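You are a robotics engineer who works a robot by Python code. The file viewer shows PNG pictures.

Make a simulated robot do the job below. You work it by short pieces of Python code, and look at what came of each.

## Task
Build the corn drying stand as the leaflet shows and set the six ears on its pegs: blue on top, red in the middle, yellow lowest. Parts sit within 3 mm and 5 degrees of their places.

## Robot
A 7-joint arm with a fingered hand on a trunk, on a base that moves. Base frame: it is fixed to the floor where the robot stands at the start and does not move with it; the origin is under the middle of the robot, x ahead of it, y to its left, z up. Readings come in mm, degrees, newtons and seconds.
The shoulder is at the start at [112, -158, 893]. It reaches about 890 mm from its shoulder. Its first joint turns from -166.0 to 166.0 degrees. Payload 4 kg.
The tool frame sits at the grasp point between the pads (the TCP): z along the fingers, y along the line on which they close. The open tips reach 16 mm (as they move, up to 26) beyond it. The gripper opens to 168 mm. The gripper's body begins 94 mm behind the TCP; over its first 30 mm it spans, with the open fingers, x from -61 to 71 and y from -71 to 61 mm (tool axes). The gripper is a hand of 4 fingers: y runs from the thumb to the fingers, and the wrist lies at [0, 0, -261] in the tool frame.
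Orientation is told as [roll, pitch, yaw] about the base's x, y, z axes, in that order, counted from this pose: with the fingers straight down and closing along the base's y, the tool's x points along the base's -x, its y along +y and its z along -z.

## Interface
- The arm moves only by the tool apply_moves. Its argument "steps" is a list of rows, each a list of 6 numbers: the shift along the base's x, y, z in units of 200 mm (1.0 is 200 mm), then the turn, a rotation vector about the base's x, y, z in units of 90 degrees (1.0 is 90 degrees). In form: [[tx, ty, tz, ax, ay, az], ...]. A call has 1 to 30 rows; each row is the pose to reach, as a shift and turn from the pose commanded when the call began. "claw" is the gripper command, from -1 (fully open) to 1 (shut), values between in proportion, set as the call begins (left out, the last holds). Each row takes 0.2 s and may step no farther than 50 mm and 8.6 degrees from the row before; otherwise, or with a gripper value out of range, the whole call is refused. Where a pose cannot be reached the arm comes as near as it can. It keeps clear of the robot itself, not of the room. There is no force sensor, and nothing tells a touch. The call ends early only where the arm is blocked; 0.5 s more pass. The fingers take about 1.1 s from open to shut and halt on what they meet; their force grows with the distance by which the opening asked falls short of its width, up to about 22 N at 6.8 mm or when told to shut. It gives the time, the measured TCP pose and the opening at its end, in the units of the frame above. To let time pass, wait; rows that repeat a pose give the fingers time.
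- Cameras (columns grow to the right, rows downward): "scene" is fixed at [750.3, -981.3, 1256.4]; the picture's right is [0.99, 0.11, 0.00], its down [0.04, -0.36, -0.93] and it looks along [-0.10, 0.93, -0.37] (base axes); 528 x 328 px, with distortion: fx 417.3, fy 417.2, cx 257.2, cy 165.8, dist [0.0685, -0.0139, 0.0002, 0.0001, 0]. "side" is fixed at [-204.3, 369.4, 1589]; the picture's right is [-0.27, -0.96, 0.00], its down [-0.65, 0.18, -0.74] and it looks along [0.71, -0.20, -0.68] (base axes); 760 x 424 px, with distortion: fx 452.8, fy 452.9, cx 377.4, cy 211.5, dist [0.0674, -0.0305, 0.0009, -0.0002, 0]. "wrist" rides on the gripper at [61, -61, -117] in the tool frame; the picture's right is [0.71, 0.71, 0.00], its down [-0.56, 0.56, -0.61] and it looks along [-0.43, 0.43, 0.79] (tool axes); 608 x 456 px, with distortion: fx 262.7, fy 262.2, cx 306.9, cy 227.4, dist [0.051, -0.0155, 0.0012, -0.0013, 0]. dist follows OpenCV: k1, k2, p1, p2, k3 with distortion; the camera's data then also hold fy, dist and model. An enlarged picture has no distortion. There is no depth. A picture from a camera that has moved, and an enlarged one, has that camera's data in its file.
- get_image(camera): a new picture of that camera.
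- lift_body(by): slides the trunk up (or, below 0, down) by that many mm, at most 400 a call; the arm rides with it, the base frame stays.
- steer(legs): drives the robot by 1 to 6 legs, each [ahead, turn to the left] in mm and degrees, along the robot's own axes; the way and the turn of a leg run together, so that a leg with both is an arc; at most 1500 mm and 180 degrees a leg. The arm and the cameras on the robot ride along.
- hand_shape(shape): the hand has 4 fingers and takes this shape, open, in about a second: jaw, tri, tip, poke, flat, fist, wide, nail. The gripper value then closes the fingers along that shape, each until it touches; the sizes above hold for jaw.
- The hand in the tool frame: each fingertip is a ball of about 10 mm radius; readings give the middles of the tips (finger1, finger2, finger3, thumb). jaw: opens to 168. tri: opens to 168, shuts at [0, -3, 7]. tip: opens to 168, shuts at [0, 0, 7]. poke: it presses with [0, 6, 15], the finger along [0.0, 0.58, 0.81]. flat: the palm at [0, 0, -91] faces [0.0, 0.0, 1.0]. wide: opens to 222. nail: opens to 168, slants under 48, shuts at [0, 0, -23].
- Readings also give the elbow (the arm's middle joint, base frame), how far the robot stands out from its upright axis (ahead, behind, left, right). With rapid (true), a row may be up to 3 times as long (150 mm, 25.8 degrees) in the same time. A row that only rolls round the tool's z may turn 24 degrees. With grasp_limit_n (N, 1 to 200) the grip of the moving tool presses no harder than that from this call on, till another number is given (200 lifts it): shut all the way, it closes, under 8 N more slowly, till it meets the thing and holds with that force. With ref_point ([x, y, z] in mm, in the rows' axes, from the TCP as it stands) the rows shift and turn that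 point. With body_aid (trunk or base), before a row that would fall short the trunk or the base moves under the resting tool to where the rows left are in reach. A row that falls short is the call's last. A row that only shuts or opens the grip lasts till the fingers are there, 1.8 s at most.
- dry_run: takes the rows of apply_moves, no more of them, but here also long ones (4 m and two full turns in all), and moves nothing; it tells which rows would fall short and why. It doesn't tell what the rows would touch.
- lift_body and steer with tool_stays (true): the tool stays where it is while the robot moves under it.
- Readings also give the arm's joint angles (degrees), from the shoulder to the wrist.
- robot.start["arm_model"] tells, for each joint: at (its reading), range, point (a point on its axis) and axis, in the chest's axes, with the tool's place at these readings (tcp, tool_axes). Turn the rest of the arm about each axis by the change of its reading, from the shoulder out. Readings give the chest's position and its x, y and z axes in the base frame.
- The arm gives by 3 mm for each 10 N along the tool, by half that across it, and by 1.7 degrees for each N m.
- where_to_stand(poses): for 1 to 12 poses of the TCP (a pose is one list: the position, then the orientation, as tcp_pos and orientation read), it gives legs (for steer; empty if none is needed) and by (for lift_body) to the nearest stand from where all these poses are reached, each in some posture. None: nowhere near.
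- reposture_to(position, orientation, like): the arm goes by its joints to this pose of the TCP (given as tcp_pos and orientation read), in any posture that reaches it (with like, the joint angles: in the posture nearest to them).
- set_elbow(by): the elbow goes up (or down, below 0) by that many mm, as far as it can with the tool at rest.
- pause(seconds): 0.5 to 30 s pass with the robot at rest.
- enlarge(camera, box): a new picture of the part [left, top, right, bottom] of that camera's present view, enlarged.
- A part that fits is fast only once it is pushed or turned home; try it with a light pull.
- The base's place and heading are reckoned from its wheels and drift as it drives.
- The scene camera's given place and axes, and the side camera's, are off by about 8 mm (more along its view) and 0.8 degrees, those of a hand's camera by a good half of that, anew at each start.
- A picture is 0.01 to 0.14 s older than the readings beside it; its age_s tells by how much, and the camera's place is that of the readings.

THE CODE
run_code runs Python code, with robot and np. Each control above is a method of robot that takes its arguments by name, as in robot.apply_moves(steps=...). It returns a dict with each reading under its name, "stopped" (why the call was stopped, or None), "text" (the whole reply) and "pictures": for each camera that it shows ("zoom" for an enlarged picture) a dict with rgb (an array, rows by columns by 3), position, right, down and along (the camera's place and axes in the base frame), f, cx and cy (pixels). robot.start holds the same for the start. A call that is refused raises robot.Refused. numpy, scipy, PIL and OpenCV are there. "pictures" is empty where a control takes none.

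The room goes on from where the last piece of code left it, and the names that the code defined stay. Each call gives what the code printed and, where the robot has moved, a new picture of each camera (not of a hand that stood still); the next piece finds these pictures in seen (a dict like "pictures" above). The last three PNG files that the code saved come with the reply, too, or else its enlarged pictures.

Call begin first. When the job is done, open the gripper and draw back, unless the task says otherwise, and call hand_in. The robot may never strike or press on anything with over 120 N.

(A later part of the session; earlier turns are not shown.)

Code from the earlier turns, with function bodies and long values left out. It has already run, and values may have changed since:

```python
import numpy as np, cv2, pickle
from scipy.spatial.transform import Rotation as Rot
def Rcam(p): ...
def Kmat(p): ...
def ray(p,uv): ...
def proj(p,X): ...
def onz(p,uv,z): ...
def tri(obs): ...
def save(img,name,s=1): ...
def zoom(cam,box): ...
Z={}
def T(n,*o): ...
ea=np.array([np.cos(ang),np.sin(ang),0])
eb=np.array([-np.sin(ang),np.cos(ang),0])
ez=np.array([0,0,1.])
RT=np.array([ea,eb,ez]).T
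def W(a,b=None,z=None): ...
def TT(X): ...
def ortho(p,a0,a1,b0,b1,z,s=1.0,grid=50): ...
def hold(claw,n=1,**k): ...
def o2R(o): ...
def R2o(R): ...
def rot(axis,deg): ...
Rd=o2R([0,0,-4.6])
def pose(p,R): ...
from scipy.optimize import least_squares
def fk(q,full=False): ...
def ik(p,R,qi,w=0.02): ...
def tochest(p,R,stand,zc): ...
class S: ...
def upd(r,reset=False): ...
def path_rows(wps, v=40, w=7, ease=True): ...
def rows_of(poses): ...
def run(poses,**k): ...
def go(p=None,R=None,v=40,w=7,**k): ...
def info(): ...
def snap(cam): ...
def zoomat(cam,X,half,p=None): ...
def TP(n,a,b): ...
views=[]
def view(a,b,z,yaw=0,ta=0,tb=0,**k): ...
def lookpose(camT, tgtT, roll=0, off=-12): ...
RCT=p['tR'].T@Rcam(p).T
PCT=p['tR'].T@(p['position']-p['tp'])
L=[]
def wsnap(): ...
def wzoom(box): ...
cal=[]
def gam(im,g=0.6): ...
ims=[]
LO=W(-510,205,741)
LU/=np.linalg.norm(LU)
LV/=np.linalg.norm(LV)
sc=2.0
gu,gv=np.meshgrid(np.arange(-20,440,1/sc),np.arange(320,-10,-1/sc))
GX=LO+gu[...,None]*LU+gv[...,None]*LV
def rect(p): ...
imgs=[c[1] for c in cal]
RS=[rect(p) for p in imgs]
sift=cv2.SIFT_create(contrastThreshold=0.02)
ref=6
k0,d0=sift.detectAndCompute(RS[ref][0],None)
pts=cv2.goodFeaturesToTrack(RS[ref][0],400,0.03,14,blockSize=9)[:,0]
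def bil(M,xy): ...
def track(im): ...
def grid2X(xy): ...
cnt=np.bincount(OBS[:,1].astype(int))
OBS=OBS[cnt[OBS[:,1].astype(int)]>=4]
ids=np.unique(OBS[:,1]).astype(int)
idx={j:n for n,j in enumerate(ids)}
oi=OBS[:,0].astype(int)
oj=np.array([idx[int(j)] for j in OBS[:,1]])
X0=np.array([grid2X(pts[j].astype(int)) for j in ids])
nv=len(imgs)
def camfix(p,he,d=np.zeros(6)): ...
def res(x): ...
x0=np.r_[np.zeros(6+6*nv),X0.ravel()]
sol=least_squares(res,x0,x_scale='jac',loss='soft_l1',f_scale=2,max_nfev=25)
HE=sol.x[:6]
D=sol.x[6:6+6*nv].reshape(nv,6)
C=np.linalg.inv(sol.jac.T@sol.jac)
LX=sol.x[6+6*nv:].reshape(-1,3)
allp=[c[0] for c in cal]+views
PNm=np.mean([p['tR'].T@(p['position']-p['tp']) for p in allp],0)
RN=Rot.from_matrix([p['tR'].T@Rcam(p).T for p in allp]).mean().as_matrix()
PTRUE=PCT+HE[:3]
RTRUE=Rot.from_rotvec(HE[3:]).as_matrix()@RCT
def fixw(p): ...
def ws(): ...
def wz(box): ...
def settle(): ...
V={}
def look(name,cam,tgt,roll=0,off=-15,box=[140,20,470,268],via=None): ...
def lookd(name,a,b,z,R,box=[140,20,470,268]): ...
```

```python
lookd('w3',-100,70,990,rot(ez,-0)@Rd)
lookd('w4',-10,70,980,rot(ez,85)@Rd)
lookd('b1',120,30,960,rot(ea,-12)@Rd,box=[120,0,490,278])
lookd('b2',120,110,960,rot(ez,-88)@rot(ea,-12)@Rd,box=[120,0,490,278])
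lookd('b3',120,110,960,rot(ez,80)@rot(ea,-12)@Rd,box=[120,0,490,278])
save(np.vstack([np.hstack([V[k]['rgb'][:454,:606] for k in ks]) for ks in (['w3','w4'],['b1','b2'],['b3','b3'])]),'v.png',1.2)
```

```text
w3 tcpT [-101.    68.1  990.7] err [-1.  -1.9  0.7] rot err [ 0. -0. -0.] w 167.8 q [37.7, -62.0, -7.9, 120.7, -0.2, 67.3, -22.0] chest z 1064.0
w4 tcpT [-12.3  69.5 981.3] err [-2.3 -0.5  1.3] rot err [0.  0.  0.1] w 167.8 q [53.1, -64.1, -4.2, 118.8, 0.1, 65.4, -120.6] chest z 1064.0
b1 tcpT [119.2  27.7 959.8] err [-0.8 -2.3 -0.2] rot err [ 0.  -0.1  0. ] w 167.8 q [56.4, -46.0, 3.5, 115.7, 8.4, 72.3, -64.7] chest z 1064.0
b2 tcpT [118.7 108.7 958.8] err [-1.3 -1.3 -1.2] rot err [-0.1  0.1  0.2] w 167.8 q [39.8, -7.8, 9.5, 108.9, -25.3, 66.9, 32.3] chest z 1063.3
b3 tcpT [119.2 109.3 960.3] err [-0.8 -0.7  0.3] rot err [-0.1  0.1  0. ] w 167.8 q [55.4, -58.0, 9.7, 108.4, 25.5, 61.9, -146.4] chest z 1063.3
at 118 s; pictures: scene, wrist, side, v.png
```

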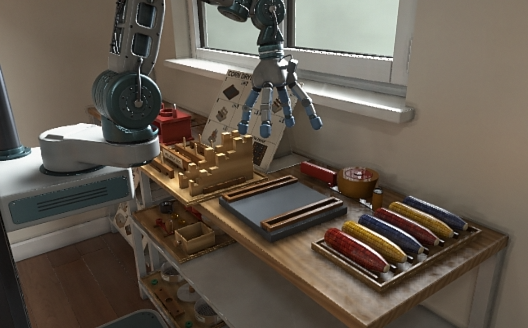

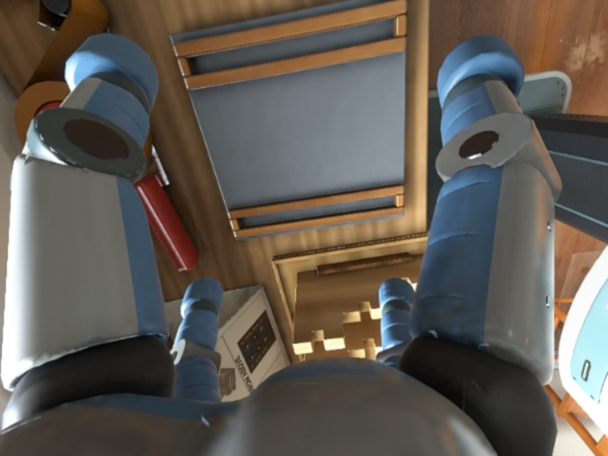

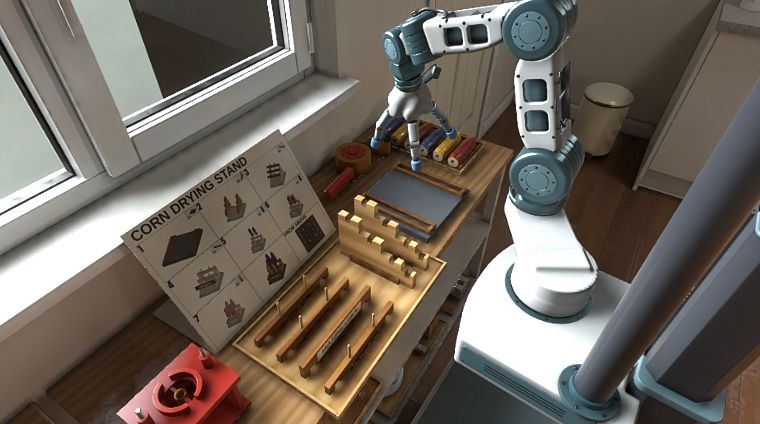

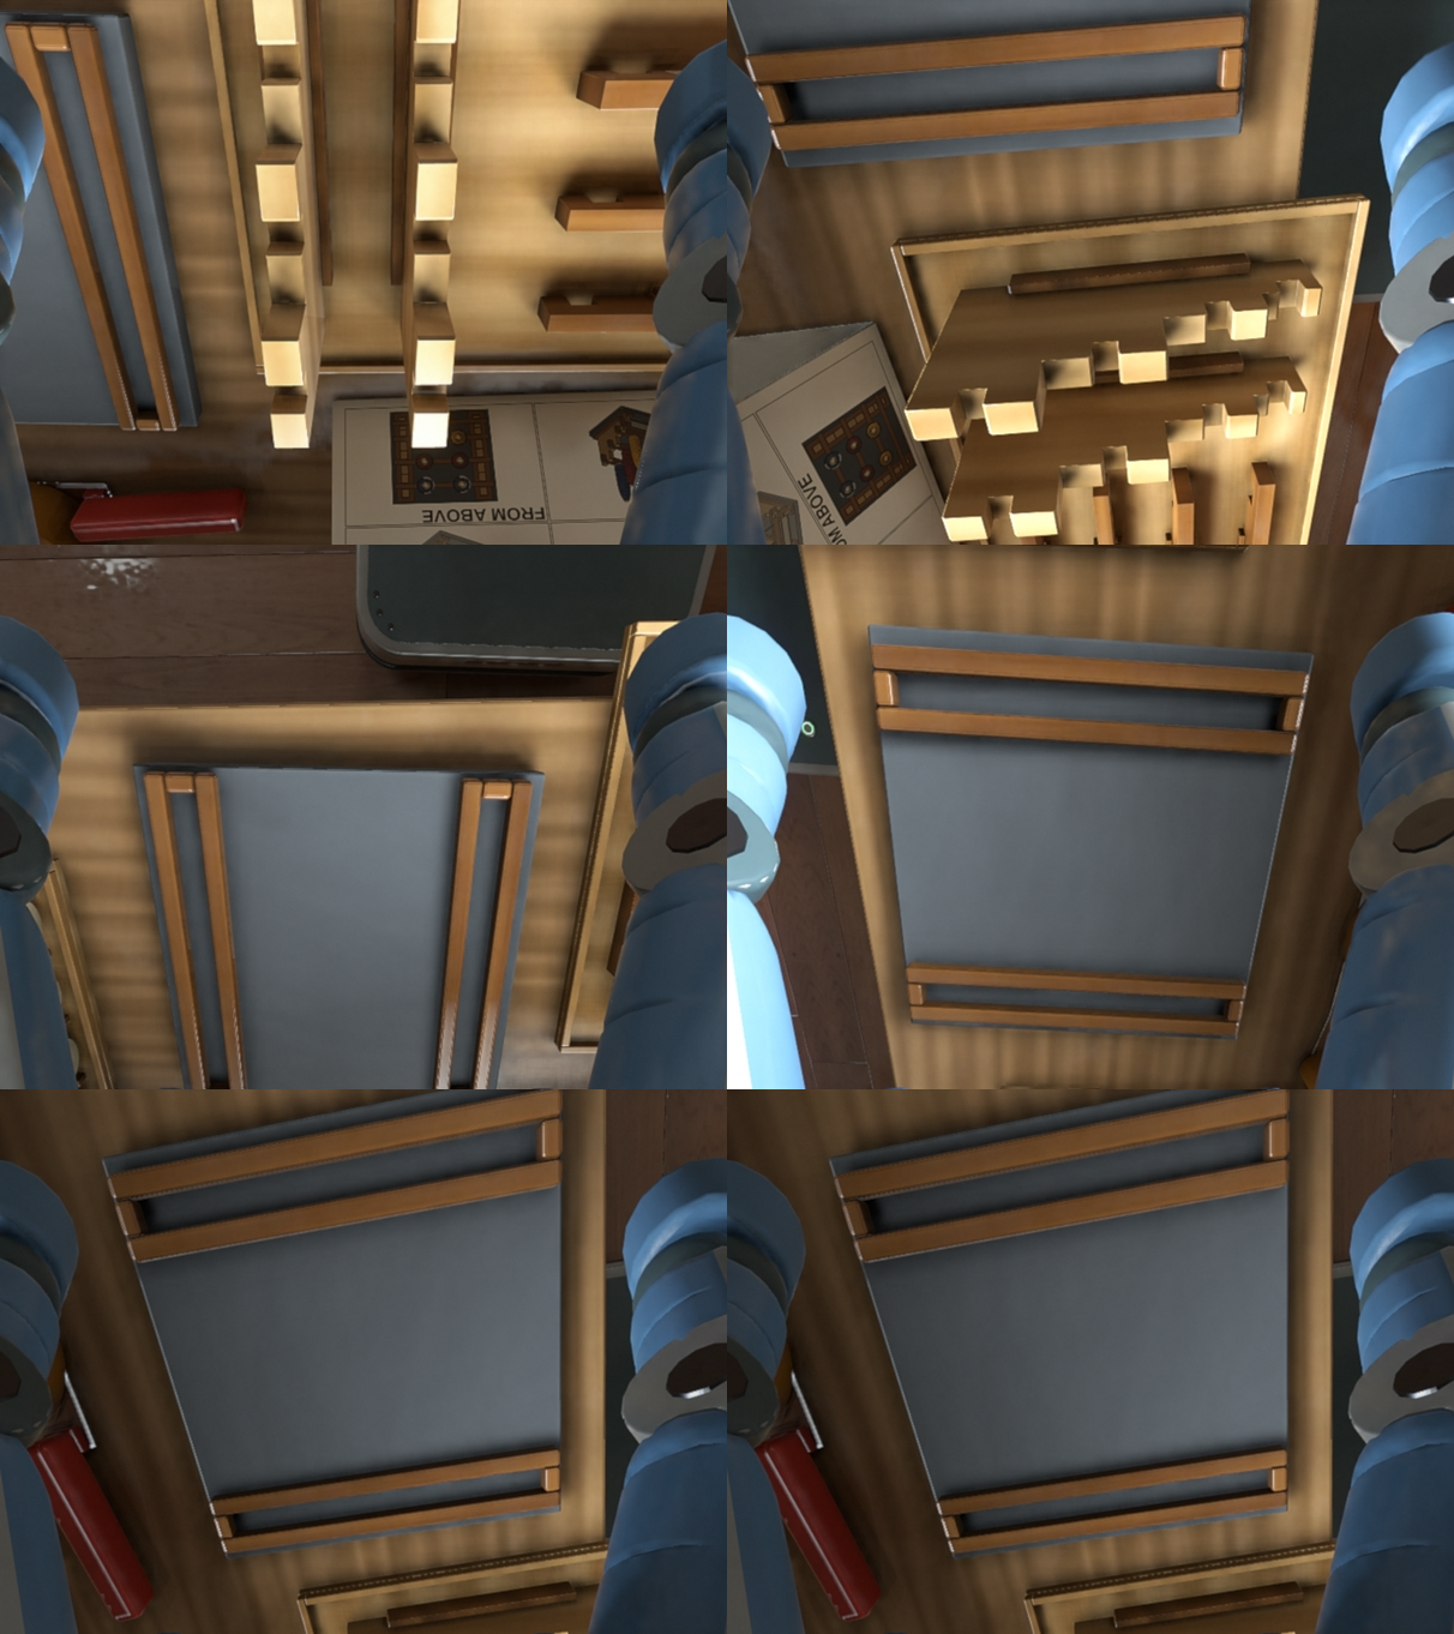

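```python
off1={'r1':(0,0),'r2':(608,0),'w1':(0,454),'w2':(608,454)}
print({k:v['rgb'].shape for k,v in V.items()})
off1={'r1':(0,0),'r2':(V['r1']['rgb'].shape[1],0),'w1':(0,V['r1']['rgb'].shape[0]),'w2':(V['r1']['rgb'].shape[1],V['r1']['rgb'].shape[0])}
off1.update({'w3':(0,0),'w4':(606,0),'b1':(0,454),'b2':(606,454),'b3':(0,908)})
def TV(n,**o):
    X,e=tri([(V[k],(np.array(uv)+.5)/1.2-.5-off1[k]) for k,uv in o.items()]);print(n,TT(X),e);return X
FL=TV('FL',b1=(544,773),b2=(868,626),b3=(559,1509))
FR=TV('FR',b1=(134,767),b2=(912,1021))
BL=TV('BL',b2=(1314,655),b3=(228,1556))
BR=TV('BR',b2=(1238,1038),b3=(103,1158))
TV('slotL front block inner', b1=(496,798),b2=(897,687),b3=(546,1479))
TV('slotR front block inner', b1=(181,791),b2=(924,995),b3=(540,1139))
TV('wallB top back left',w2=(1284,872),w3=(448,447))
TV('wallB top back right',w2=(1273,905),w3=(412,447),w4=(944,519))
TV('wallA top back right',w2=(1228,1021),w3=(273,447),w4=(905,411))
TV('wallB top front left',w2=(1143,852),w3=(454,340),w1=(360,1029))
TV('wallB front tooth front left',w2=(846,728),w1=(357,671))
TV('wallA front tooth front right',w2=(858,875),w1=(191,672),w4=(1321,289))
TV('wallB bottom back left',w2=(1227,771),w1=(362,1017))
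TV('rail0 top front right',r1=(50,21),r2=(843,260),w1=(497,682))
TV('rail0 top back left',r1=(604,50),r2=(1285,279))
TV('sign top back right',r1=(87,213),r2=(855,403),w1=(492,829))
TV('sign top back left',r1=(583,209),r2=(1279,398))
TV('rail2 top back right',r1=(130,319),r2=(882,490),w1=(478,923))
TV('rail2 top back left',r1=(551,316),r2=(1261,486))
TV('rail3 top back right',r1=(155,411),w1=(471,1008))
TV('rail2 peg right',r1=(250,343),r2=(989,513),w1=(624,940))
TV('rail2 peg left',r1=(422,343),r2=(1147,512))
```

```text
{'r1': (454, 608, 3), 'r2': (454, 608, 3), 'w1': (454, 608, 3), 'w2': (454, 608, 3), 'w3': (454, 608, 3), 'w4': (454, 608, 3), 'b1': (454, 608, 3), 'b2': (454, 608, 3), 'b3': (454, 608, 3)}
FL [ 12.7 -10.9 757.9] [1.0, 0.2, 1.1]
FR [249.8 -12.6 760.4] [0.4, 0.4]
BL [ 15.4 225.8 755.1] [1.3, 1.3]
BR [256.8 223.9 753.3] [1.5, 1.5]
slotL front block inner [ 40.7   2.1 766.9] [0.7, 2.0, 2.5]
slotR front block inner [223.3  -0.2 768.1] [1.0, 1.1, 0.9]
wallB top back left [-143.9  151.   883.6] [0.2, 0.2]
wallB top back right [-127.7  151.5  882.6] [1.1, 0.7, 1.2]
wallA top back right [-62.  152.7 882.3] [1.4, 1.2, 1.0]
wallB top front left [-142.4   93.5  885.2] [0.9, 1.4, 0.9]
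wallB front tooth front left [-140.8  -52.5  791.6] [0.1, 0.1]
wallA front tooth front right [-60.4 -52.1 792.7] [0.2, 0.4, 0.6]
wallB bottom back left [-146.   147.6  773.3] [3.9, 3.9]
rail0 top front right [-212.9  -48.4  772.9] [0.6, 0.6, 0.0]
rail0 top back left [-448.8  -38.6  759. ] [0.5, 0.5]
sign top back right [-214.5   23.1  790.7] [0.7, 0.5, 0.6]
sign top back left [-445.7   21.5  785.4] [0.8, 0.8]
rail2 top back right [-215.1   83.4  774.9] [1.1, 0.9, 0.6]
rail2 top back left [-447.3   83.7  767.3] [0.7, 0.7]
rail3 top back right [-215.6  142.6  776.9] [0.9, 0.9]
rail2 peg right [-288.    76.7  816.2] [0.3, 0.5, 0.2]
rail2 peg left [-376.5   99.   772.1] [0.3, 0.3]
at 118 s; pictures: none, as the robot has not moved
```

```python
def planeview(p,o,u,v,ur,vr,s=4,grid=10,g=0.8):
    uu,vv=np.meshgrid(np.arange(ur[0],ur[1],1/s),np.arange(vr[1],vr[0],-1/s))
    X=o+uu[...,None]*u+vv[...,None]*v
    uv=proj(p,X.reshape(-1,3)).reshape(uu.shape+(2,)).astype(np.float32)
    im=np.ascontiguousarray(gam(cv2.remap(p['rgb'],uv[...,0],uv[...,1],cv2.INTER_CUBIC),g))
    if grid:
        ov=im.copy()
        for a in np.arange(np.ceil(ur[0]/grid)*grid,ur[1],grid):
            x=int(round((a-ur[0])*s)); cv2.line(ov,(x,0),(x,im.shape[0]),(0,255,0),1)
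        for b in np.arange(np.ceil(vr[0]/grid)*grid,vr[1],grid):
            y=int(round((vr[1]-b)*s)); cv2.line(ov,(0,y),(im.shape[1],y),(0,255,0),1)
        im=cv2.addWeighted(im,0.8,ov,0.2,0)
        for a in np.arange(np.ceil(ur[0]/grid)*grid,ur[1],grid): cv2.putText(im,str(int(a)),(int((a-ur[0])*s)+1,10),0,0.35,(0,255,255),1)
        for b in np.arange(np.ceil(vr[0]/grid)*grid,vr[1],grid): cv2.putText(im,str(int(b)),(1,int((vr[1]-b)*s)-1),0,0.35,(0,255,255),1)
    return im
Z['wallz']=zoom('side',[328,195,448,300])
Z['wallz2']=zoomat('scene',W(-72,65,810),36)
a=T('wallB fb',('sc_tray',(190,251)),('sd_wall',(461,399)))
save(planeview(Z['wallz'],W(-157,-40,743),eb,ez,(-15,225),(-15,155),5),'o1.png')
save(planeview(Z['wallz2'],W(-74,-41,743),eb,ez,(-15,225),(-15,155),5),'o2.png')
Z['railz']=zoomat('scene',W(-335,-10,770),28)
save(planeview(Z['railz'],W(-340,-42,743),ea,ez,(-135,135),(-15,90),5),'o3.png')
```

```text
wallB fb [401.1 115.4 744.4] [2.8, 2.8]
at 118 s; pictures: o1.png, o2.png, o3.png
```

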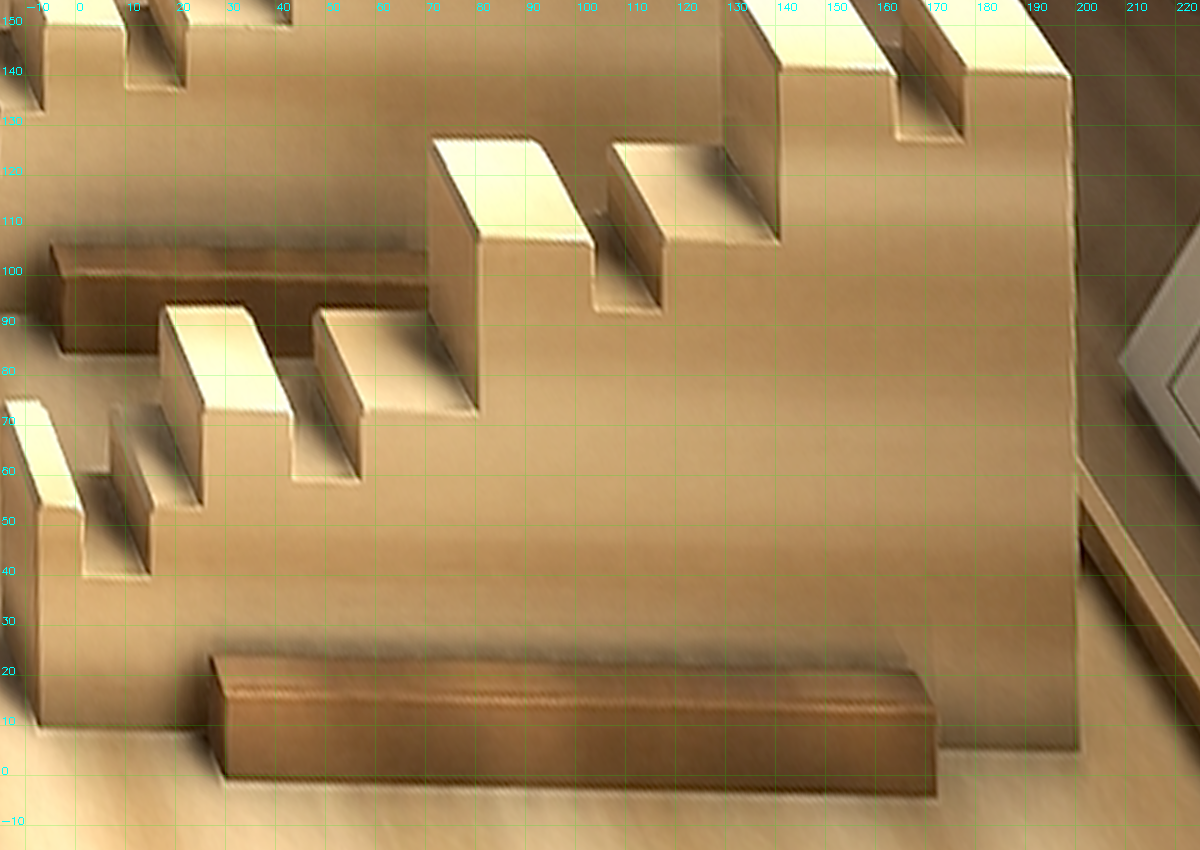

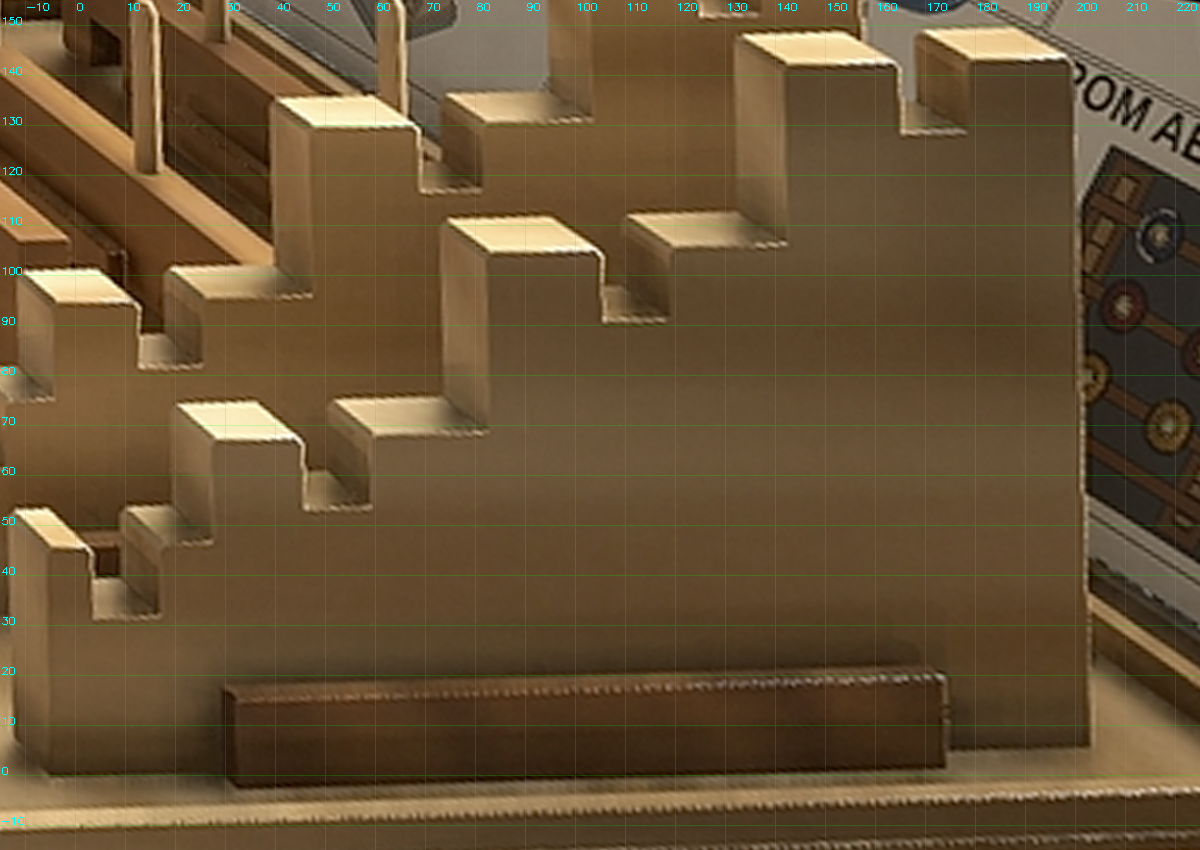

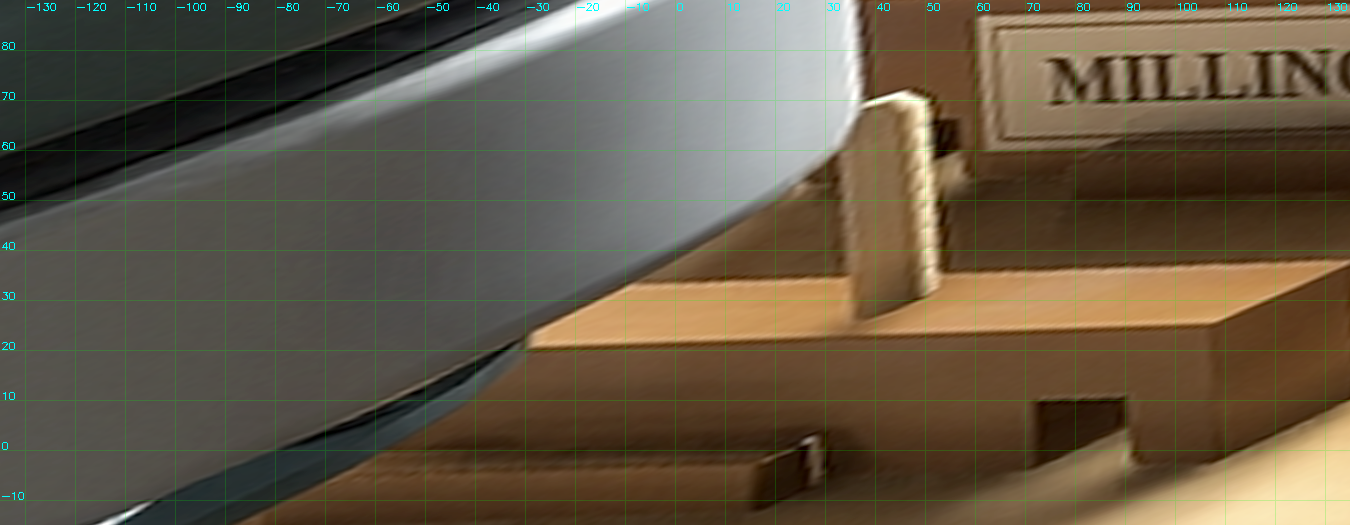

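```python
from scipy.ndimage import map_coordinates, gaussian_filter
SH=dict(wL=208,wT=16,n0=15.4,n1=57.9,n2=117.9,n3=177.9,nw=13.8,nd=14,s1=33,s2=88,s3=148,h0=45,h1=65,h2=101,h3=137,
        rL=232,rT=12,rH=28,sH=44,rn=91,rnw=18,rnd=14,snd=14,pa=40,pH=40,
        bW=240,bD=236,bH=18,sa=91,sw=17.6,sl=209.6,fw=12,fe=10,fH=12)
def prism(poly,t,axis):
    # poly in (u,z); thickness along other horizontal axis
    def P(u,w,z): return [w,u,z] if axis=='b' else [u,w,z]
    E=[];n=len(poly)
    for i in range(n):
        (u0,z0),(u1,z1)=poly[i],poly[(i+1)%n]
        for w in (-t/2,t/2): E.append([P(u0,w,z0),P(u1,w,z1)])
        E.append([P(u0,-t/2,z0),P(u0,t/2,z0)])
    return E
def boxE(lo,hi): 
    E=np.array(prism([(lo[0],lo[2]),(hi[0],lo[2]),(hi[0],hi[2]),(lo[0],hi[2])],hi[1]-lo[1],'a'),float);E[...,1]+=(lo[1]+hi[1])/2;return E.tolist()
def shape(kind,s):
    B=[]
    if kind=='wall':   # origin: bottom centre
        L=s['wL'];ss=[0,s['s1'],s['s2'],s['s3'],L];poly=[(0,0)]
        for i in range(4):
            h=s['h%d'%i];a=s['n%d'%i]-s['nw']/2;b=a+s['nw']
            poly+=[(ss[i],h),(a,h),(a,h-s['nd']),(b,h-s['nd']),(b,h),(ss[i+1],h)]
            for u0,u1,hh in [(ss[i],a,h),(a,b,h-s['nd']),(b,ss[i+1],h)]: B.append([[-s['wT']/2,u0-L/2,0],[s['wT']/2,u1-L/2,hh]])
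        poly.append((L,0));E=prism([(u-L/2,z) for u,z in poly],s['wT'],'b')
    elif kind in('rail','sign'):
        L=s['rL']/2;H=s['rH'] if kind=='rail' else s['sH'];d=s['rnd'] if kind=='rail' else s['snd'];a=s['rn']-s['rnw']/2;b=a+s['rnw'];t=s['rT']/2
        poly=[(-L,0),(-L,H),(L,H),(L,0),(b,0),(b,d),(a,d),(a,0),(-a,0),(-a,d),(-b,d),(-b,0)]
        E=prism(poly,s['rT'],'a')
        for u0,u1,z0 in [(-L,-b,0),(-b,-a,d),(-a,a,0),(a,b,d),(b,L,0)]: B.append([[u0,-t,z0],[u1,t,H]])
        if kind=='rail':
            for x in(-s['pa'],s['pa']): B.append([[x-3,-3,H],[x+3,3,H+s['pH']]])
    elif kind=='base':  # origin: centre of the top face
        lo=[-s['bW']/2,-s['bD']/2,-s['bH']];hi=[s['bW']/2,s['bD']/2,0];E=boxE(lo,hi);B.append([lo,hi])
        for c in(-s['sa'],s['sa']):
            l=s['sl']/2+s['fe'];w=s['sw']/2
            for lo,hi in [([c-w-s['fw'],-l,0],[c-w,l,s['fH']]),([c+w,-l,0],[c+w+s['fw'],l,s['fH']]),([c-w,-l,0],[c+w,-s['sl']/2,s['fH']]),([c-w,s['sl']/2,0],[c+w,l,s['fH']])]:
                B.append([lo,hi]);E+=[e for e in boxE(lo,hi) if max(e[0][2],e[1][2])<0.1]
    return np.array(E,float),np.array(B,float)
def poseM(v):  # table coords a,b,z + rotvec deg (table axes)
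    return W(v[:3]),RT@Rot.from_rotvec(np.radians(v[3:6])).as_matrix()
OB={'base':['base',np.array([134,106.5,757,0,0,-0.4])],
    'wA':['wall',np.array([-69,50,746,0,0,0.5])],'wB':['wall',np.array([-134.5,49,746,0,0,0.7])],
    'r0':['rail',np.array([-329,-43,746,0,0,.5])],'sg':['sign',np.array([-330,17,746,0,0,.5])],
    'r2':['rail',np.array([-331,77,746,0,0,.5])],'r3':['rail',np.array([-331.5,137,746,0,0,.5])]}
def hitboxes(o,X,B,sh=0.35):
    d=X-o;d=np.where(np.abs(d)<1e-9,1e-9,d)
    t0=(B[:,0]+sh*0-o)[None]/d[:,None];t1=(B[:,1]-sh*0-o)[None]/d[:,None]
    tn=np.minimum(t0,t1).max(-1);tf=np.maximum(t0,t1).min(-1);Ld=np.linalg.norm(d,axis=1)[:,None]
    return (((np.minimum(tf,1)-tn)*Ld>0.8)&(tf>0)).any(1)
def fingercaps(p):
    if 'tp' not in p: return []
    C=[]
    for k,t in enumerate(p.get('tips',[[94,0,7],[0,94,7],[-94,0,7],[0,-94,7]])):
        t=np.array(t,float);d=np.array([[1,0,0],[0,1,0],[-1,0,0],[0,-1,0]][k],float)
        b=d*45+[0,0,-91];r=t@d;v=np.array([r-45,t[2]+91]);D=np.linalg.norm(v);l1,l2=51,56
        x=min((D*D+l1*l1-l2*l2)/(2*D),l1);h=np.sqrt(l1*l1-x*x);v/=D;kk=np.array([45,-91])+v*x+np.array([v[1],-v[0]])*h
        kn=d*kk[0]+[0,0,kk[1]]
        C+=[(b,kn,16),(kn,t,15)]
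    C.append((np.array([0,0,-125.]),np.array([0,0,-126.]),52))
    return [(p['tp']+p['tR']@a,p['tp']+p['tR']@b,r) for a,b,r in C]
def visible(p,X,obs,s):
    o=np.array(p['position']);vis=np.ones(len(X),bool)
    for k,(kind,v) in obs.items():
        t,R=poseM(v);vis&=~hitboxes((o-t)@R,(X-t)@R,shape(kind,s)[1])
    d=X-o;Ld=np.linalg.norm(d,axis=1);d=d/Ld[:,None]
    for a,b,r in fingercaps(p):
        for f in np.linspace(0,1,7):
            c=a+(b-a)*f-o;tt=np.clip(d@c,0,Ld);vis&=np.linalg.norm(c-d*tt[:,None],axis=1)>r
    uv=proj(p,X);H,Wd=p['rgb'].shape[:2]
    return vis&(uv[:,0]>5)&(uv[:,0]<Wd-6)&(uv[:,1]>5)&(uv[:,1]<H-6)&(d@p['along']>0.3)
def samples(kind,s,step=5):
    E=shape(kind,s)[0];I=[];F=[]
    for i,(a,b) in enumerate(E):
        L=np.linalg.norm(b-a);n=max(2,min(14,int(L/step)))
        for f in (np.arange(n)+1)/(n+1): I.append(i);F.append(f)
    return np.array(I),np.array(F)
def epoints(kind,v,s,I,F):
    E=shape(kind,s)[0];t,R=poseM(v)
    return (E[I,0]+(E[I,1]-E[I,0])*F[:,None])@R.T+t,(E[I,1]-E[I,0])@R.T
def overlay(p,obs=None,s=None,k=2,names=None,g=0.8):
    obs=obs or OB;s=s or SH
    im=cv2.resize(gam(p['rgb'],g),None,fx=k,fy=k,interpolation=cv2.INTER_CUBIC)
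    for n,(kind,v) in obs.items():
        if names and n not in names: continue
        E=shape(kind,s)[0];I=[];F=[]
        for i,(a,b) in enumerate(E):
            m=max(3,int(np.linalg.norm(b-a)/2.5));I+=[i]*m;F+=list(np.linspace(0,1,m))
        X,_=epoints(kind,v,s,np.array(I),np.array(F));X=X[visible(p,X,obs,s)]
        if len(X)>1:
            for u in (proj(p,X)+.5)*k-.5: cv2.circle(im,(int(round(u[0])),int(round(u[1]))),1 if k>1.4 else 0,(0,255,0),-1)
    return im
def tile(ims,n=2):
    h=max(i.shape[0] for i in ims);w=max(i.shape[1] for i in ims)
    ims=[np.pad(i,((0,h-i.shape[0]),(0,w-i.shape[1]),(0,0))) for i in ims]
    while len(ims)%n: ims.append(np.zeros_like(ims[0]))
    return np.vstack([np.hstack(ims[i:i+n]) for i in range(0,len(ims),n)])
save(tile([overlay(V[k],k=1.25) for k in ['r1','w1','w2','w4','b1','b2']]),'v.png')
```

```text
at 118 s; pictures: v.png
```

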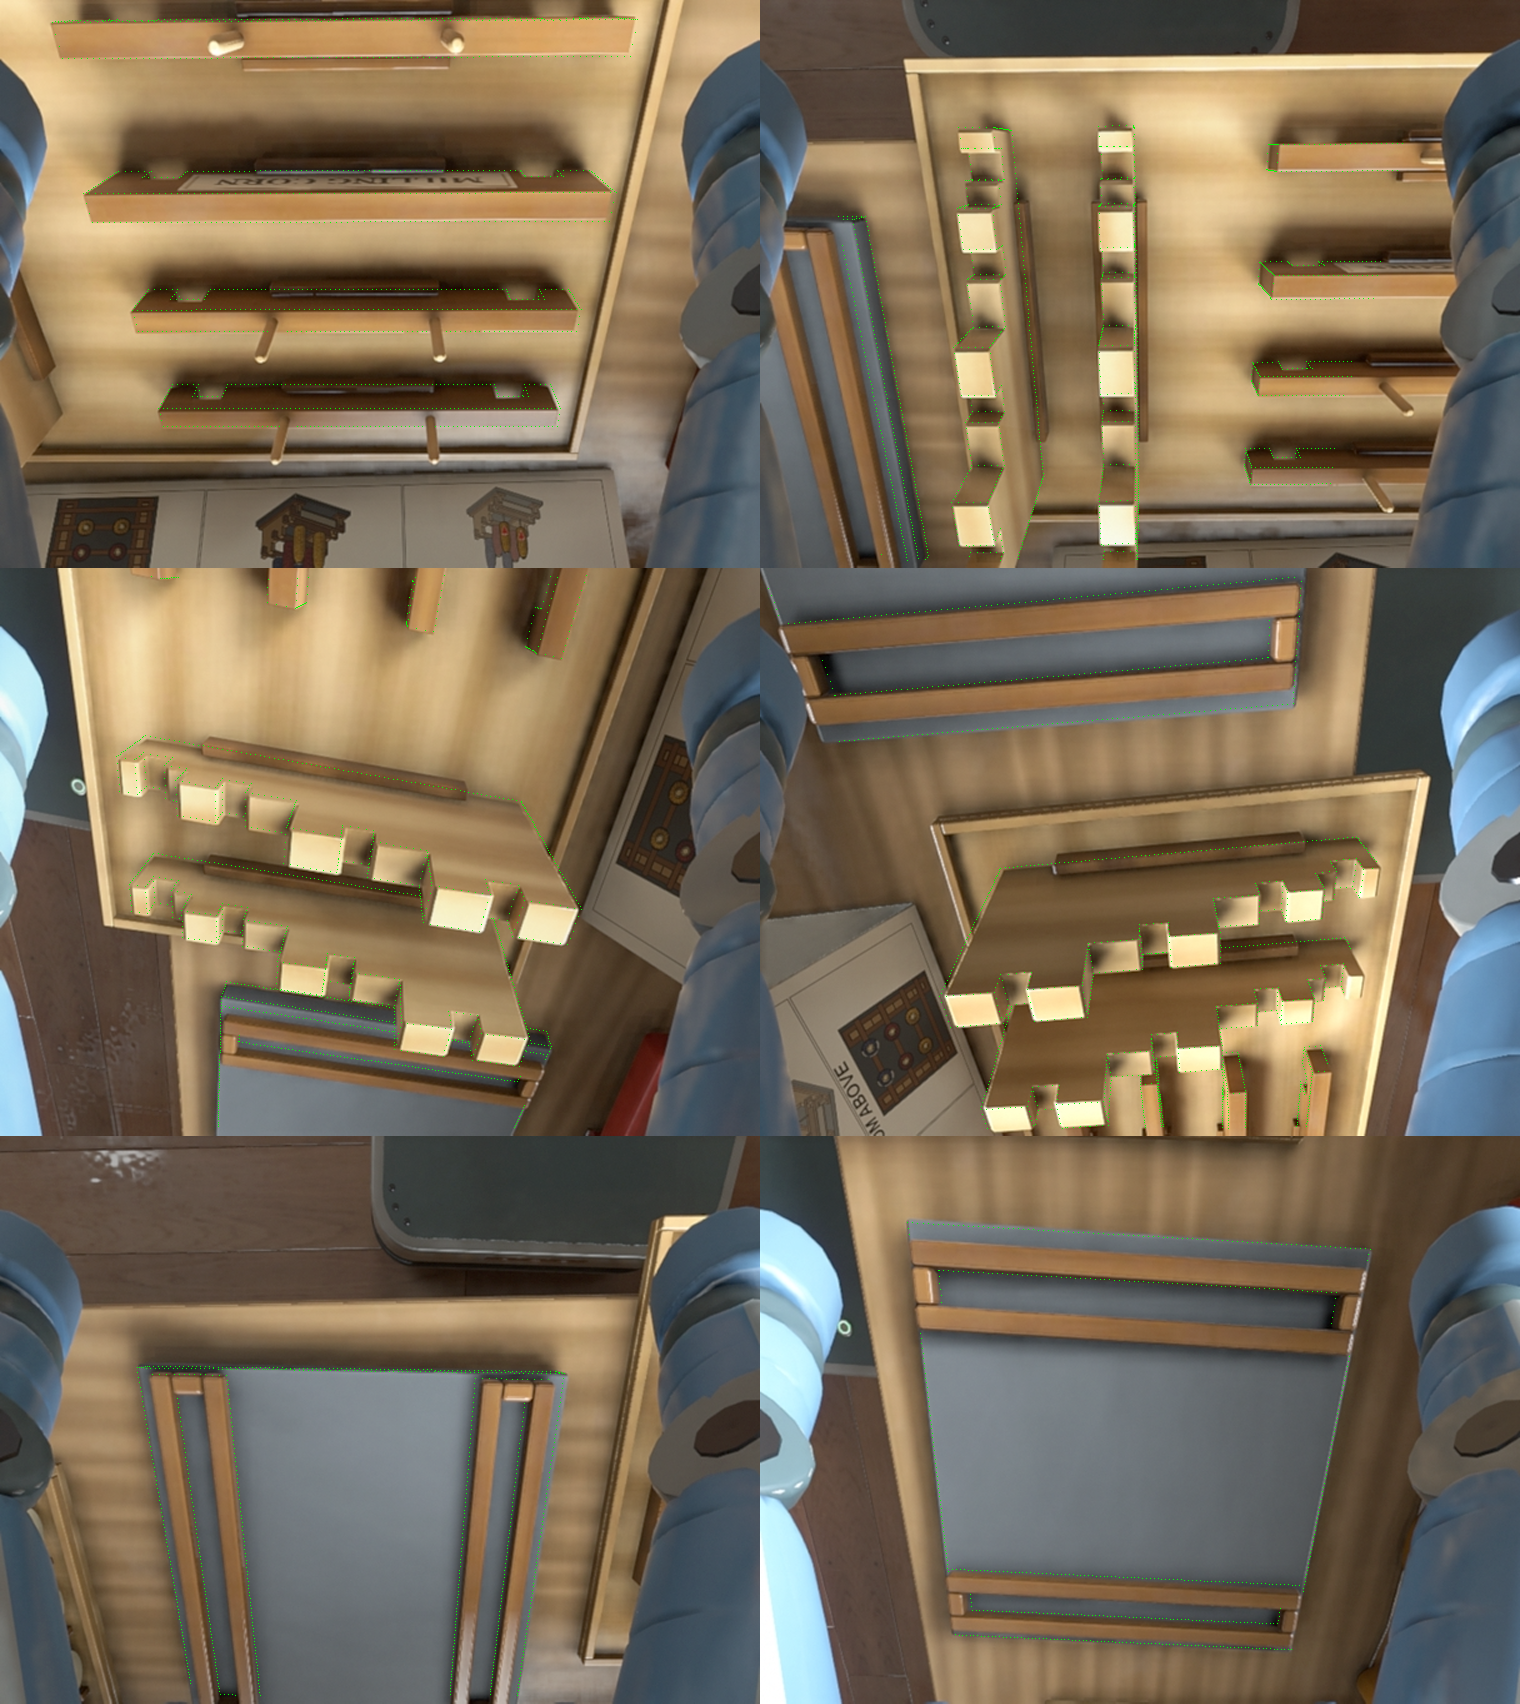

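```python
_shape0=shape
def shape(kind,s):
    E,B=_shape0(kind,s)
    if kind=='base':
        E=E.tolist();c_=0.6;z=s['fH']-c_;l=s['sl']/2+s['fe'];w=s['sw']/2
        for c in(-s['sa'],s['sa']):
            for x in (c-w-s['fw']+c_,c-w-c_,c+w+c_,c+w+s['fw']-c_): E.append([[x,-l+3,z],[x,l-3,z]])
            for sg in(-1,1):
                E.append([[c-w+2,sg*(s['sl']/2+c_),z],[c+w-2,sg*(s['sl']/2+c_),z]])
        E=np.array(E);B=B.copy();B[1:,1,2]-=1.3
    return E,B
def camcorr(p,d):
    # d: shift mm, rot deg (base axes), about tool point for wrist / camera centre for fixed
    q=dict(p);Rr=Rot.from_rotvec(np.radians(d[3:])).as_matrix();c=p.get('tp',p['position'])
    q['position']=c+Rr@(p['position']-c)+d[:3]
    for k in('right','down','along'): q[k]=Rr@p[k]
    if 'tp' in p: q['tp']=c+d[:3];q['tR']=Rr@p['tR']
    return q
def hecorr(p,h):
    q=dict(p);Rr=p['tR']@Rot.from_rotvec(np.radians(h[3:])).as_matrix()@p['tR'].T
    q['position']=p['position']+p['tR']@h[:3]
    for k in('right','down','along'): q[k]=Rr@p[k]
    return q
def pin(p,X):
    Y=(X-p['position'])@Rcam(p).T;return Y[:,:2]/Y[:,2:]*p['f']+[p['cx'],p['cy']]
def findedges(p,X,Dv,rng,thr=2.0):
    if 'sm' not in p: p['sm']=gaussian_filter(gam(p['rgb'],0.8).astype(np.float32),(0.7,0.7,0))
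    uv=pin(p,X);t=pin(p,X+Dv/np.linalg.norm(Dv,axis=1,keepdims=True))-uv;tl=np.linalg.norm(t,axis=1);t/=tl[:,None];n=np.c_[-t[:,1],t[:,0]]
    ks=np.arange(-rng-1,rng+1.01,0.25);pr=0
    for j in(-2,-1,0,1,2):
        q=uv[:,None]+n[:,None]*ks[None,:,None]+t[:,None]*j
        pr=pr+np.stack([map_coordinates(p['sm'][...,c],[q[...,1],q[...,0]],order=1,mode='nearest') for c in range(3)],-1)/5
    g=np.linalg.norm(pr[:,4:]-pr[:,:-4],axis=-1)/np.sqrt(3);kk=ks[2:-2]
    pk=np.zeros_like(g,bool);pk[:,1:-1]=(g[:,1:-1]>=g[:,:-2])&(g[:,1:-1]>g[:,2:])
    sc_=np.where(pk,np.sqrt(g)*np.exp(-0.5*(kk/(0.7*rng))**2),0);i=sc_.argmax(1);r_=np.arange(len(i));i=np.clip(i,1,g.shape[1]-2)
    a,b,c=g[r_,i-1],g[r_,i],g[r_,i+1];o=kk[i]+0.25*np.clip(0.5*(a-c)/(a-2*b+c-1e-9),-1,1)
    scale=p['f']/np.linalg.norm(X-p['position'],axis=1)
    ok=(sc_.max(1)>0)&(b>thr)&(tl>0.25*scale)
    return uv+n*o[:,None],n,ok,np.minimum(1,b/8)
def fit(pics,obs,free,sfree=(),s=None,he=False,rngs=(5,3,2),campri=None,use=None,verbose=True,extra=None):
    # free: {name: sigma[6]} (0 = fixed). pics: list of dicts; pics with the same 'grp' share a camera correction
    s=dict(s or SH);obs={k:[v[0],np.array(v[1],float)] for k,v in obs.items()}
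    grps=[p.get('grp',i) for i,p in enumerate(pics)];ug=list(dict.fromkeys(grps));gi=[ug.index(g) for g in grps]
    cs=[np.array(pics[grps.index(g)].get('sig',campri if campri is not None else [.5,.5,.5,.1,.1,.1]),float) for g in ug]
    names=list(free);sig=np.r_[np.concatenate(cs),np.concatenate([np.array(free[k],float) for k in names]+[[]]),[2.]*len(sfree),[2,2,2,.3,.3,.3] if he else [0]*6]
    act=sig>0;x=np.zeros(act.sum())
    def unpack(x):
        y=np.zeros(len(sig));y[act]=x*sig[act];i=6*len(ug);C=y[:i].reshape(-1,6);o={k:[v[0],v[1].copy()] for k,v in obs.items()}
        for k in names: o[k][1]=o[k][1]+y[i:i+6];i+=6
        ss=dict(s)
        for k in sfree: ss[k]+=y[i];i+=1
        h=y[i:];P=[camcorr(hecorr(p,h) if (he and 'tp' in p) else p,C[g]) for p,g in zip(pics,gi)]
        return P,o,ss,h,C
    for p in pics:
        if 'sm' not in p: p['sm']=gaussian_filter(gam(p['rgb'],0.8).astype(np.float32),(0.7,0.7,0))
    use=use or list(obs);SM={k:samples(obs[k][0],s) for k in use}
    for rng in rngs:
        P,o,ss,h,C=unpack(x);M=[]
        for k in use:
            X,Dv=epoints(o[k][0],o[k][1],ss,*SM[k])
            for i,p in enumerate(P):
                vi=np.where(visible(p,X,o,ss))[0]
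                if len(vi)<3: continue
                u,n,ok,w=findedges(p,X[vi],Dv[vi],rng)
                if ok.sum(): M.append((k,i,vi[ok],u[ok],n[ok],w[ok]))
        def rs(x,split=False):
            P,o,ss,h,C=unpack(x);XX={k:epoints(o[k][0],o[k][1],ss,*SM[k])[0] for k in use}
            e=[((pin(P[i],XX[k][vi])-u)*n).sum(1) for k,i,vi,u,n,w in M]
            if split: return e
            c=max(0.5,rng/4);e=np.concatenate(e);w=np.concatenate([m[5] for m in M])
            return np.r_[np.sign(e)*c*np.sqrt(np.log1p((e/c)**2))*w/1.2,x]
        sol=least_squares(rs,x,max_nfev=12);x=sol.x
    P,o,ss,h,C=unpack(x);e=rs(x,True)
    sd=np.zeros(len(sig));sd[act]=np.sqrt(np.diag(np.linalg.inv(sol.jac.T@sol.jac)))*sig[act]
    if verbose:
        i=6*len(ug)
        for k in names:
            ek=np.concatenate([a for a,m in zip(e,M) if m[0]==k]+[[]])
            print(k,np.round(o[k][1],2).tolist(),'sd',np.round(sd[i:i+6],2).tolist(),'n',len(ek),'med',round(float(np.median(np.abs(ek))),2) if len(ek) else None);i+=6
        if sfree: print({k:round(float(ss[k]),2) for k in sfree})
        if he: print('he',np.round(h,2).tolist(),np.round(sd[-6:],2).tolist())
        for g,c in zip(ug,C): print(' cam',g,np.round(c,2).tolist())
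    return P,o,ss,h,C
import time;t0=time.time()
keys=list(V);flat=[3,3,3,0,0,2]
P,o,ss,h,C=fit([V[k] for k in keys],OB,{k:flat for k in OB},sfree=list(SH),he=True,rngs=(4,3,2))
print(time.time()-t0)
```

```text
base [133.8, 105.52, 762.08, 0.0, 0.0, -0.89] sd [0.33, 0.35, 0.97, 0.0, 0.0, 0.08] n 1073 med 0.25
wA [-68.48, 49.67, 746.25, 0.0, 0.0, 0.69] sd [0.27, 0.28, 1.0, 0.0, 0.0, 0.09] n 762 med 0.34
wB [-133.68, 48.92, 746.13, 0.0, 0.0, 0.66] sd [0.29, 0.3, 1.01, 0.0, 0.0, 0.09] n 709 med 0.34
r0 [-328.31, -43.47, 747.22, 0.0, 0.0, 0.69] sd [0.47, 0.43, 1.06, 0.0, 0.0, 0.1] n 200 med 0.47
sg [-329.06, 16.23, 746.84, 0.0, 0.0, 0.72] sd [0.44, 0.43, 1.17, 0.0, 0.0, 0.1] n 267 med 0.29
r2 [-329.81, 76.45, 747.13, 0.0, 0.0, 0.71] sd [0.43, 0.47, 1.04, 0.0, 0.0, 0.12] n 237 med 0.24
r3 [-330.52, 136.55, 747.08, 0.0, 0.0, 0.66] sd [0.44, 0.55, 1.08, 0.0, 0.0, 0.16] n 164 med 0.23
{'wL': 205.88, 'wT': 16.04, 'n0': 16.01, 'n1': 58.07, 'n2': 118.22, 'n3': 178.09, 'nw': 13.34, 'nd': 14.41, 's1': 33.39, 's2': 88.04, 's3': 148.17, 'h0': 44.47, 'h1': 64.78, 'h2': 100.16, 'h3': 135.38, 'rL': 230.52, 'rT': 11.36, 'rH': 27.34, 'sH': 41.81, 'rn': 90.4, 'rnw': 17.42, 'rnd': 14.02, 'snd': 13.8, 'pa': 40.0, 'pH': 40.0, 'bW': 238.48, 'bD': 233.76, 'bH': 21.97, 'sa': 90.13, 'sw': 17.06, 'sl': 207.86, 'fw': 11.43, 'fe': 10.65, 'fH': 9.83}
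he [-0.69, -0.32, 0.61, -0.03, 0.1, 0.03] [0.46, 0.42, 0.95, 0.06, 0.07, 0.08]
 cam 0 [-0.41, 0.07, -0.07, 0.0, 0.08, -0.04]
 cam 1 [0.14, 0.41, 0.03, 0.07, -0.02, 0.04]
 cam 2 [0.05, 0.03, 0.03, -0.03, -0.0, 0.03]
 cam 3 [-0.28, 0.04, -0.01, 0.03, -0.03, 0.02]
 cam 4 [-0.23, 0.21, -0.29, 0.02, 0.09, 0.0]
 cam 5 [0.37, -0.25, -0.3, 0.0, -0.08, 0.01]
 cam 6 [0.15, -0.08, 0.0, -0.01, -0.02, 0.02]
 cam 7 [0.12, -0.49, 0.15, -0.09, -0.01, -0.03]
 cam 8 [0.08, 0.23, 0.18, 0.04, -0.01, -0.03]
35.978145599365234
at 118 s; pictures: none, as the robot has not moved
```

```python
OB=o;SH=ss;V=dict(zip(keys,P))
SH.update(bH=18,fH=12);OB['base'][1][2]=760
def mp(k,x): t,R=poseM(OB[k][1]);return t+R@np.array(x,float)
bw,bd=SH['bW']/2,SH['bD']/2;wl=SH['wL']/2
cor={'scene':[('sc_base',(32,120),mp('base',[-bw,-bd,0])),('sc_base',(222,257),mp('base',[bw,-bd,0])),('sc_base',(499,151),mp('base',[bw,bd,0])),('sc_base',(222,282),mp('base',[bw,-bd,-18])),
   ('sc_tray',(444,73),mp('wA',[8,wl,135.4])),('sc_tray',(236,282),mp('wA',[8,-wl,0])),('sc_tray',(198,255),mp('wB',[8,-wl,0])),('sc_tray',(401,56),mp('wB',[8,wl,135.4])),('sc_tray',(63,124),mp('r0',[-115,-5.7,27.4]))],
 'side':[('sd_base',(440,391),mp('base',[-bw,-bd,0])),('sd_base',(635,162),mp('base',[bw,-bd,0])),('sd_base',(439,414),mp('base',[-bw,-bd,-18])),
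   ('sd_wall',(243,19),mp('wA',[8,wl,135.4])),('sd_wall',(525,316),mp('wA',[8,-wl,0])),('sd_wall',(472,389),mp('wB',[8,-wl,0])),('sd_wall',(178,79),mp('wB',[8,wl,135.4])),('sd_wall',(170,254),mp('wB',[-8,wl,0]))]}
FC={}
for c in cor:
    f=lambda d: np.r_[np.concatenate([proj(camcorr(Z[k],d),X)-uv for k,uv,X in cor[c]]),d/[15,15,15,1.5,1.5,1.5]]
    s_=least_squares(f,np.zeros(6));FC[c]=s_.x;print(c,s_.x,s_.fun[:-6])
def fixf(p,c): q=camcorr(p,FC[c]);q['grp']=c;q['sig']=[8,8,8,.6,.6,.6];return q
Z['sd_rails']=zoom('side',[240,250,420,400]);Z['sd_b2']=zoom('side',[345,160,480,240]);Z['sc_b2']=zoom('scene',[215,168,350,250])
fx=[fixf(Z[k],'scene') for k in ['sc_b2','sc_tray','wallz2']]+[fixf(Z[k],'side') for k in ['sd_base','sd_wall','sd_rails']]
save(tile([overlay(p,k=1.3) for p in fx]),'v.png')
```

```text
scene [ -1.2   6.8 -13.9  -0.    1.2  -0.5] [-0.  -1.3 -0.2 -0.9 -0.4  1.7  0.1 -0.3 -0.4 -0.9 -0.3  1.6  1.7  1.8  0.1 -1.1 -0.6 -0.5]
side [24.4  5.   8.3 -1.   1.2 -0.6] [ 0.8  2.2  0.7 -0.8 -1.5  1.8 -0.1 -1.1  0.4 -1.7  0.2 -2.1  0.1  1.  -0.6  0.2]
at 118 s; pictures: v.png
```

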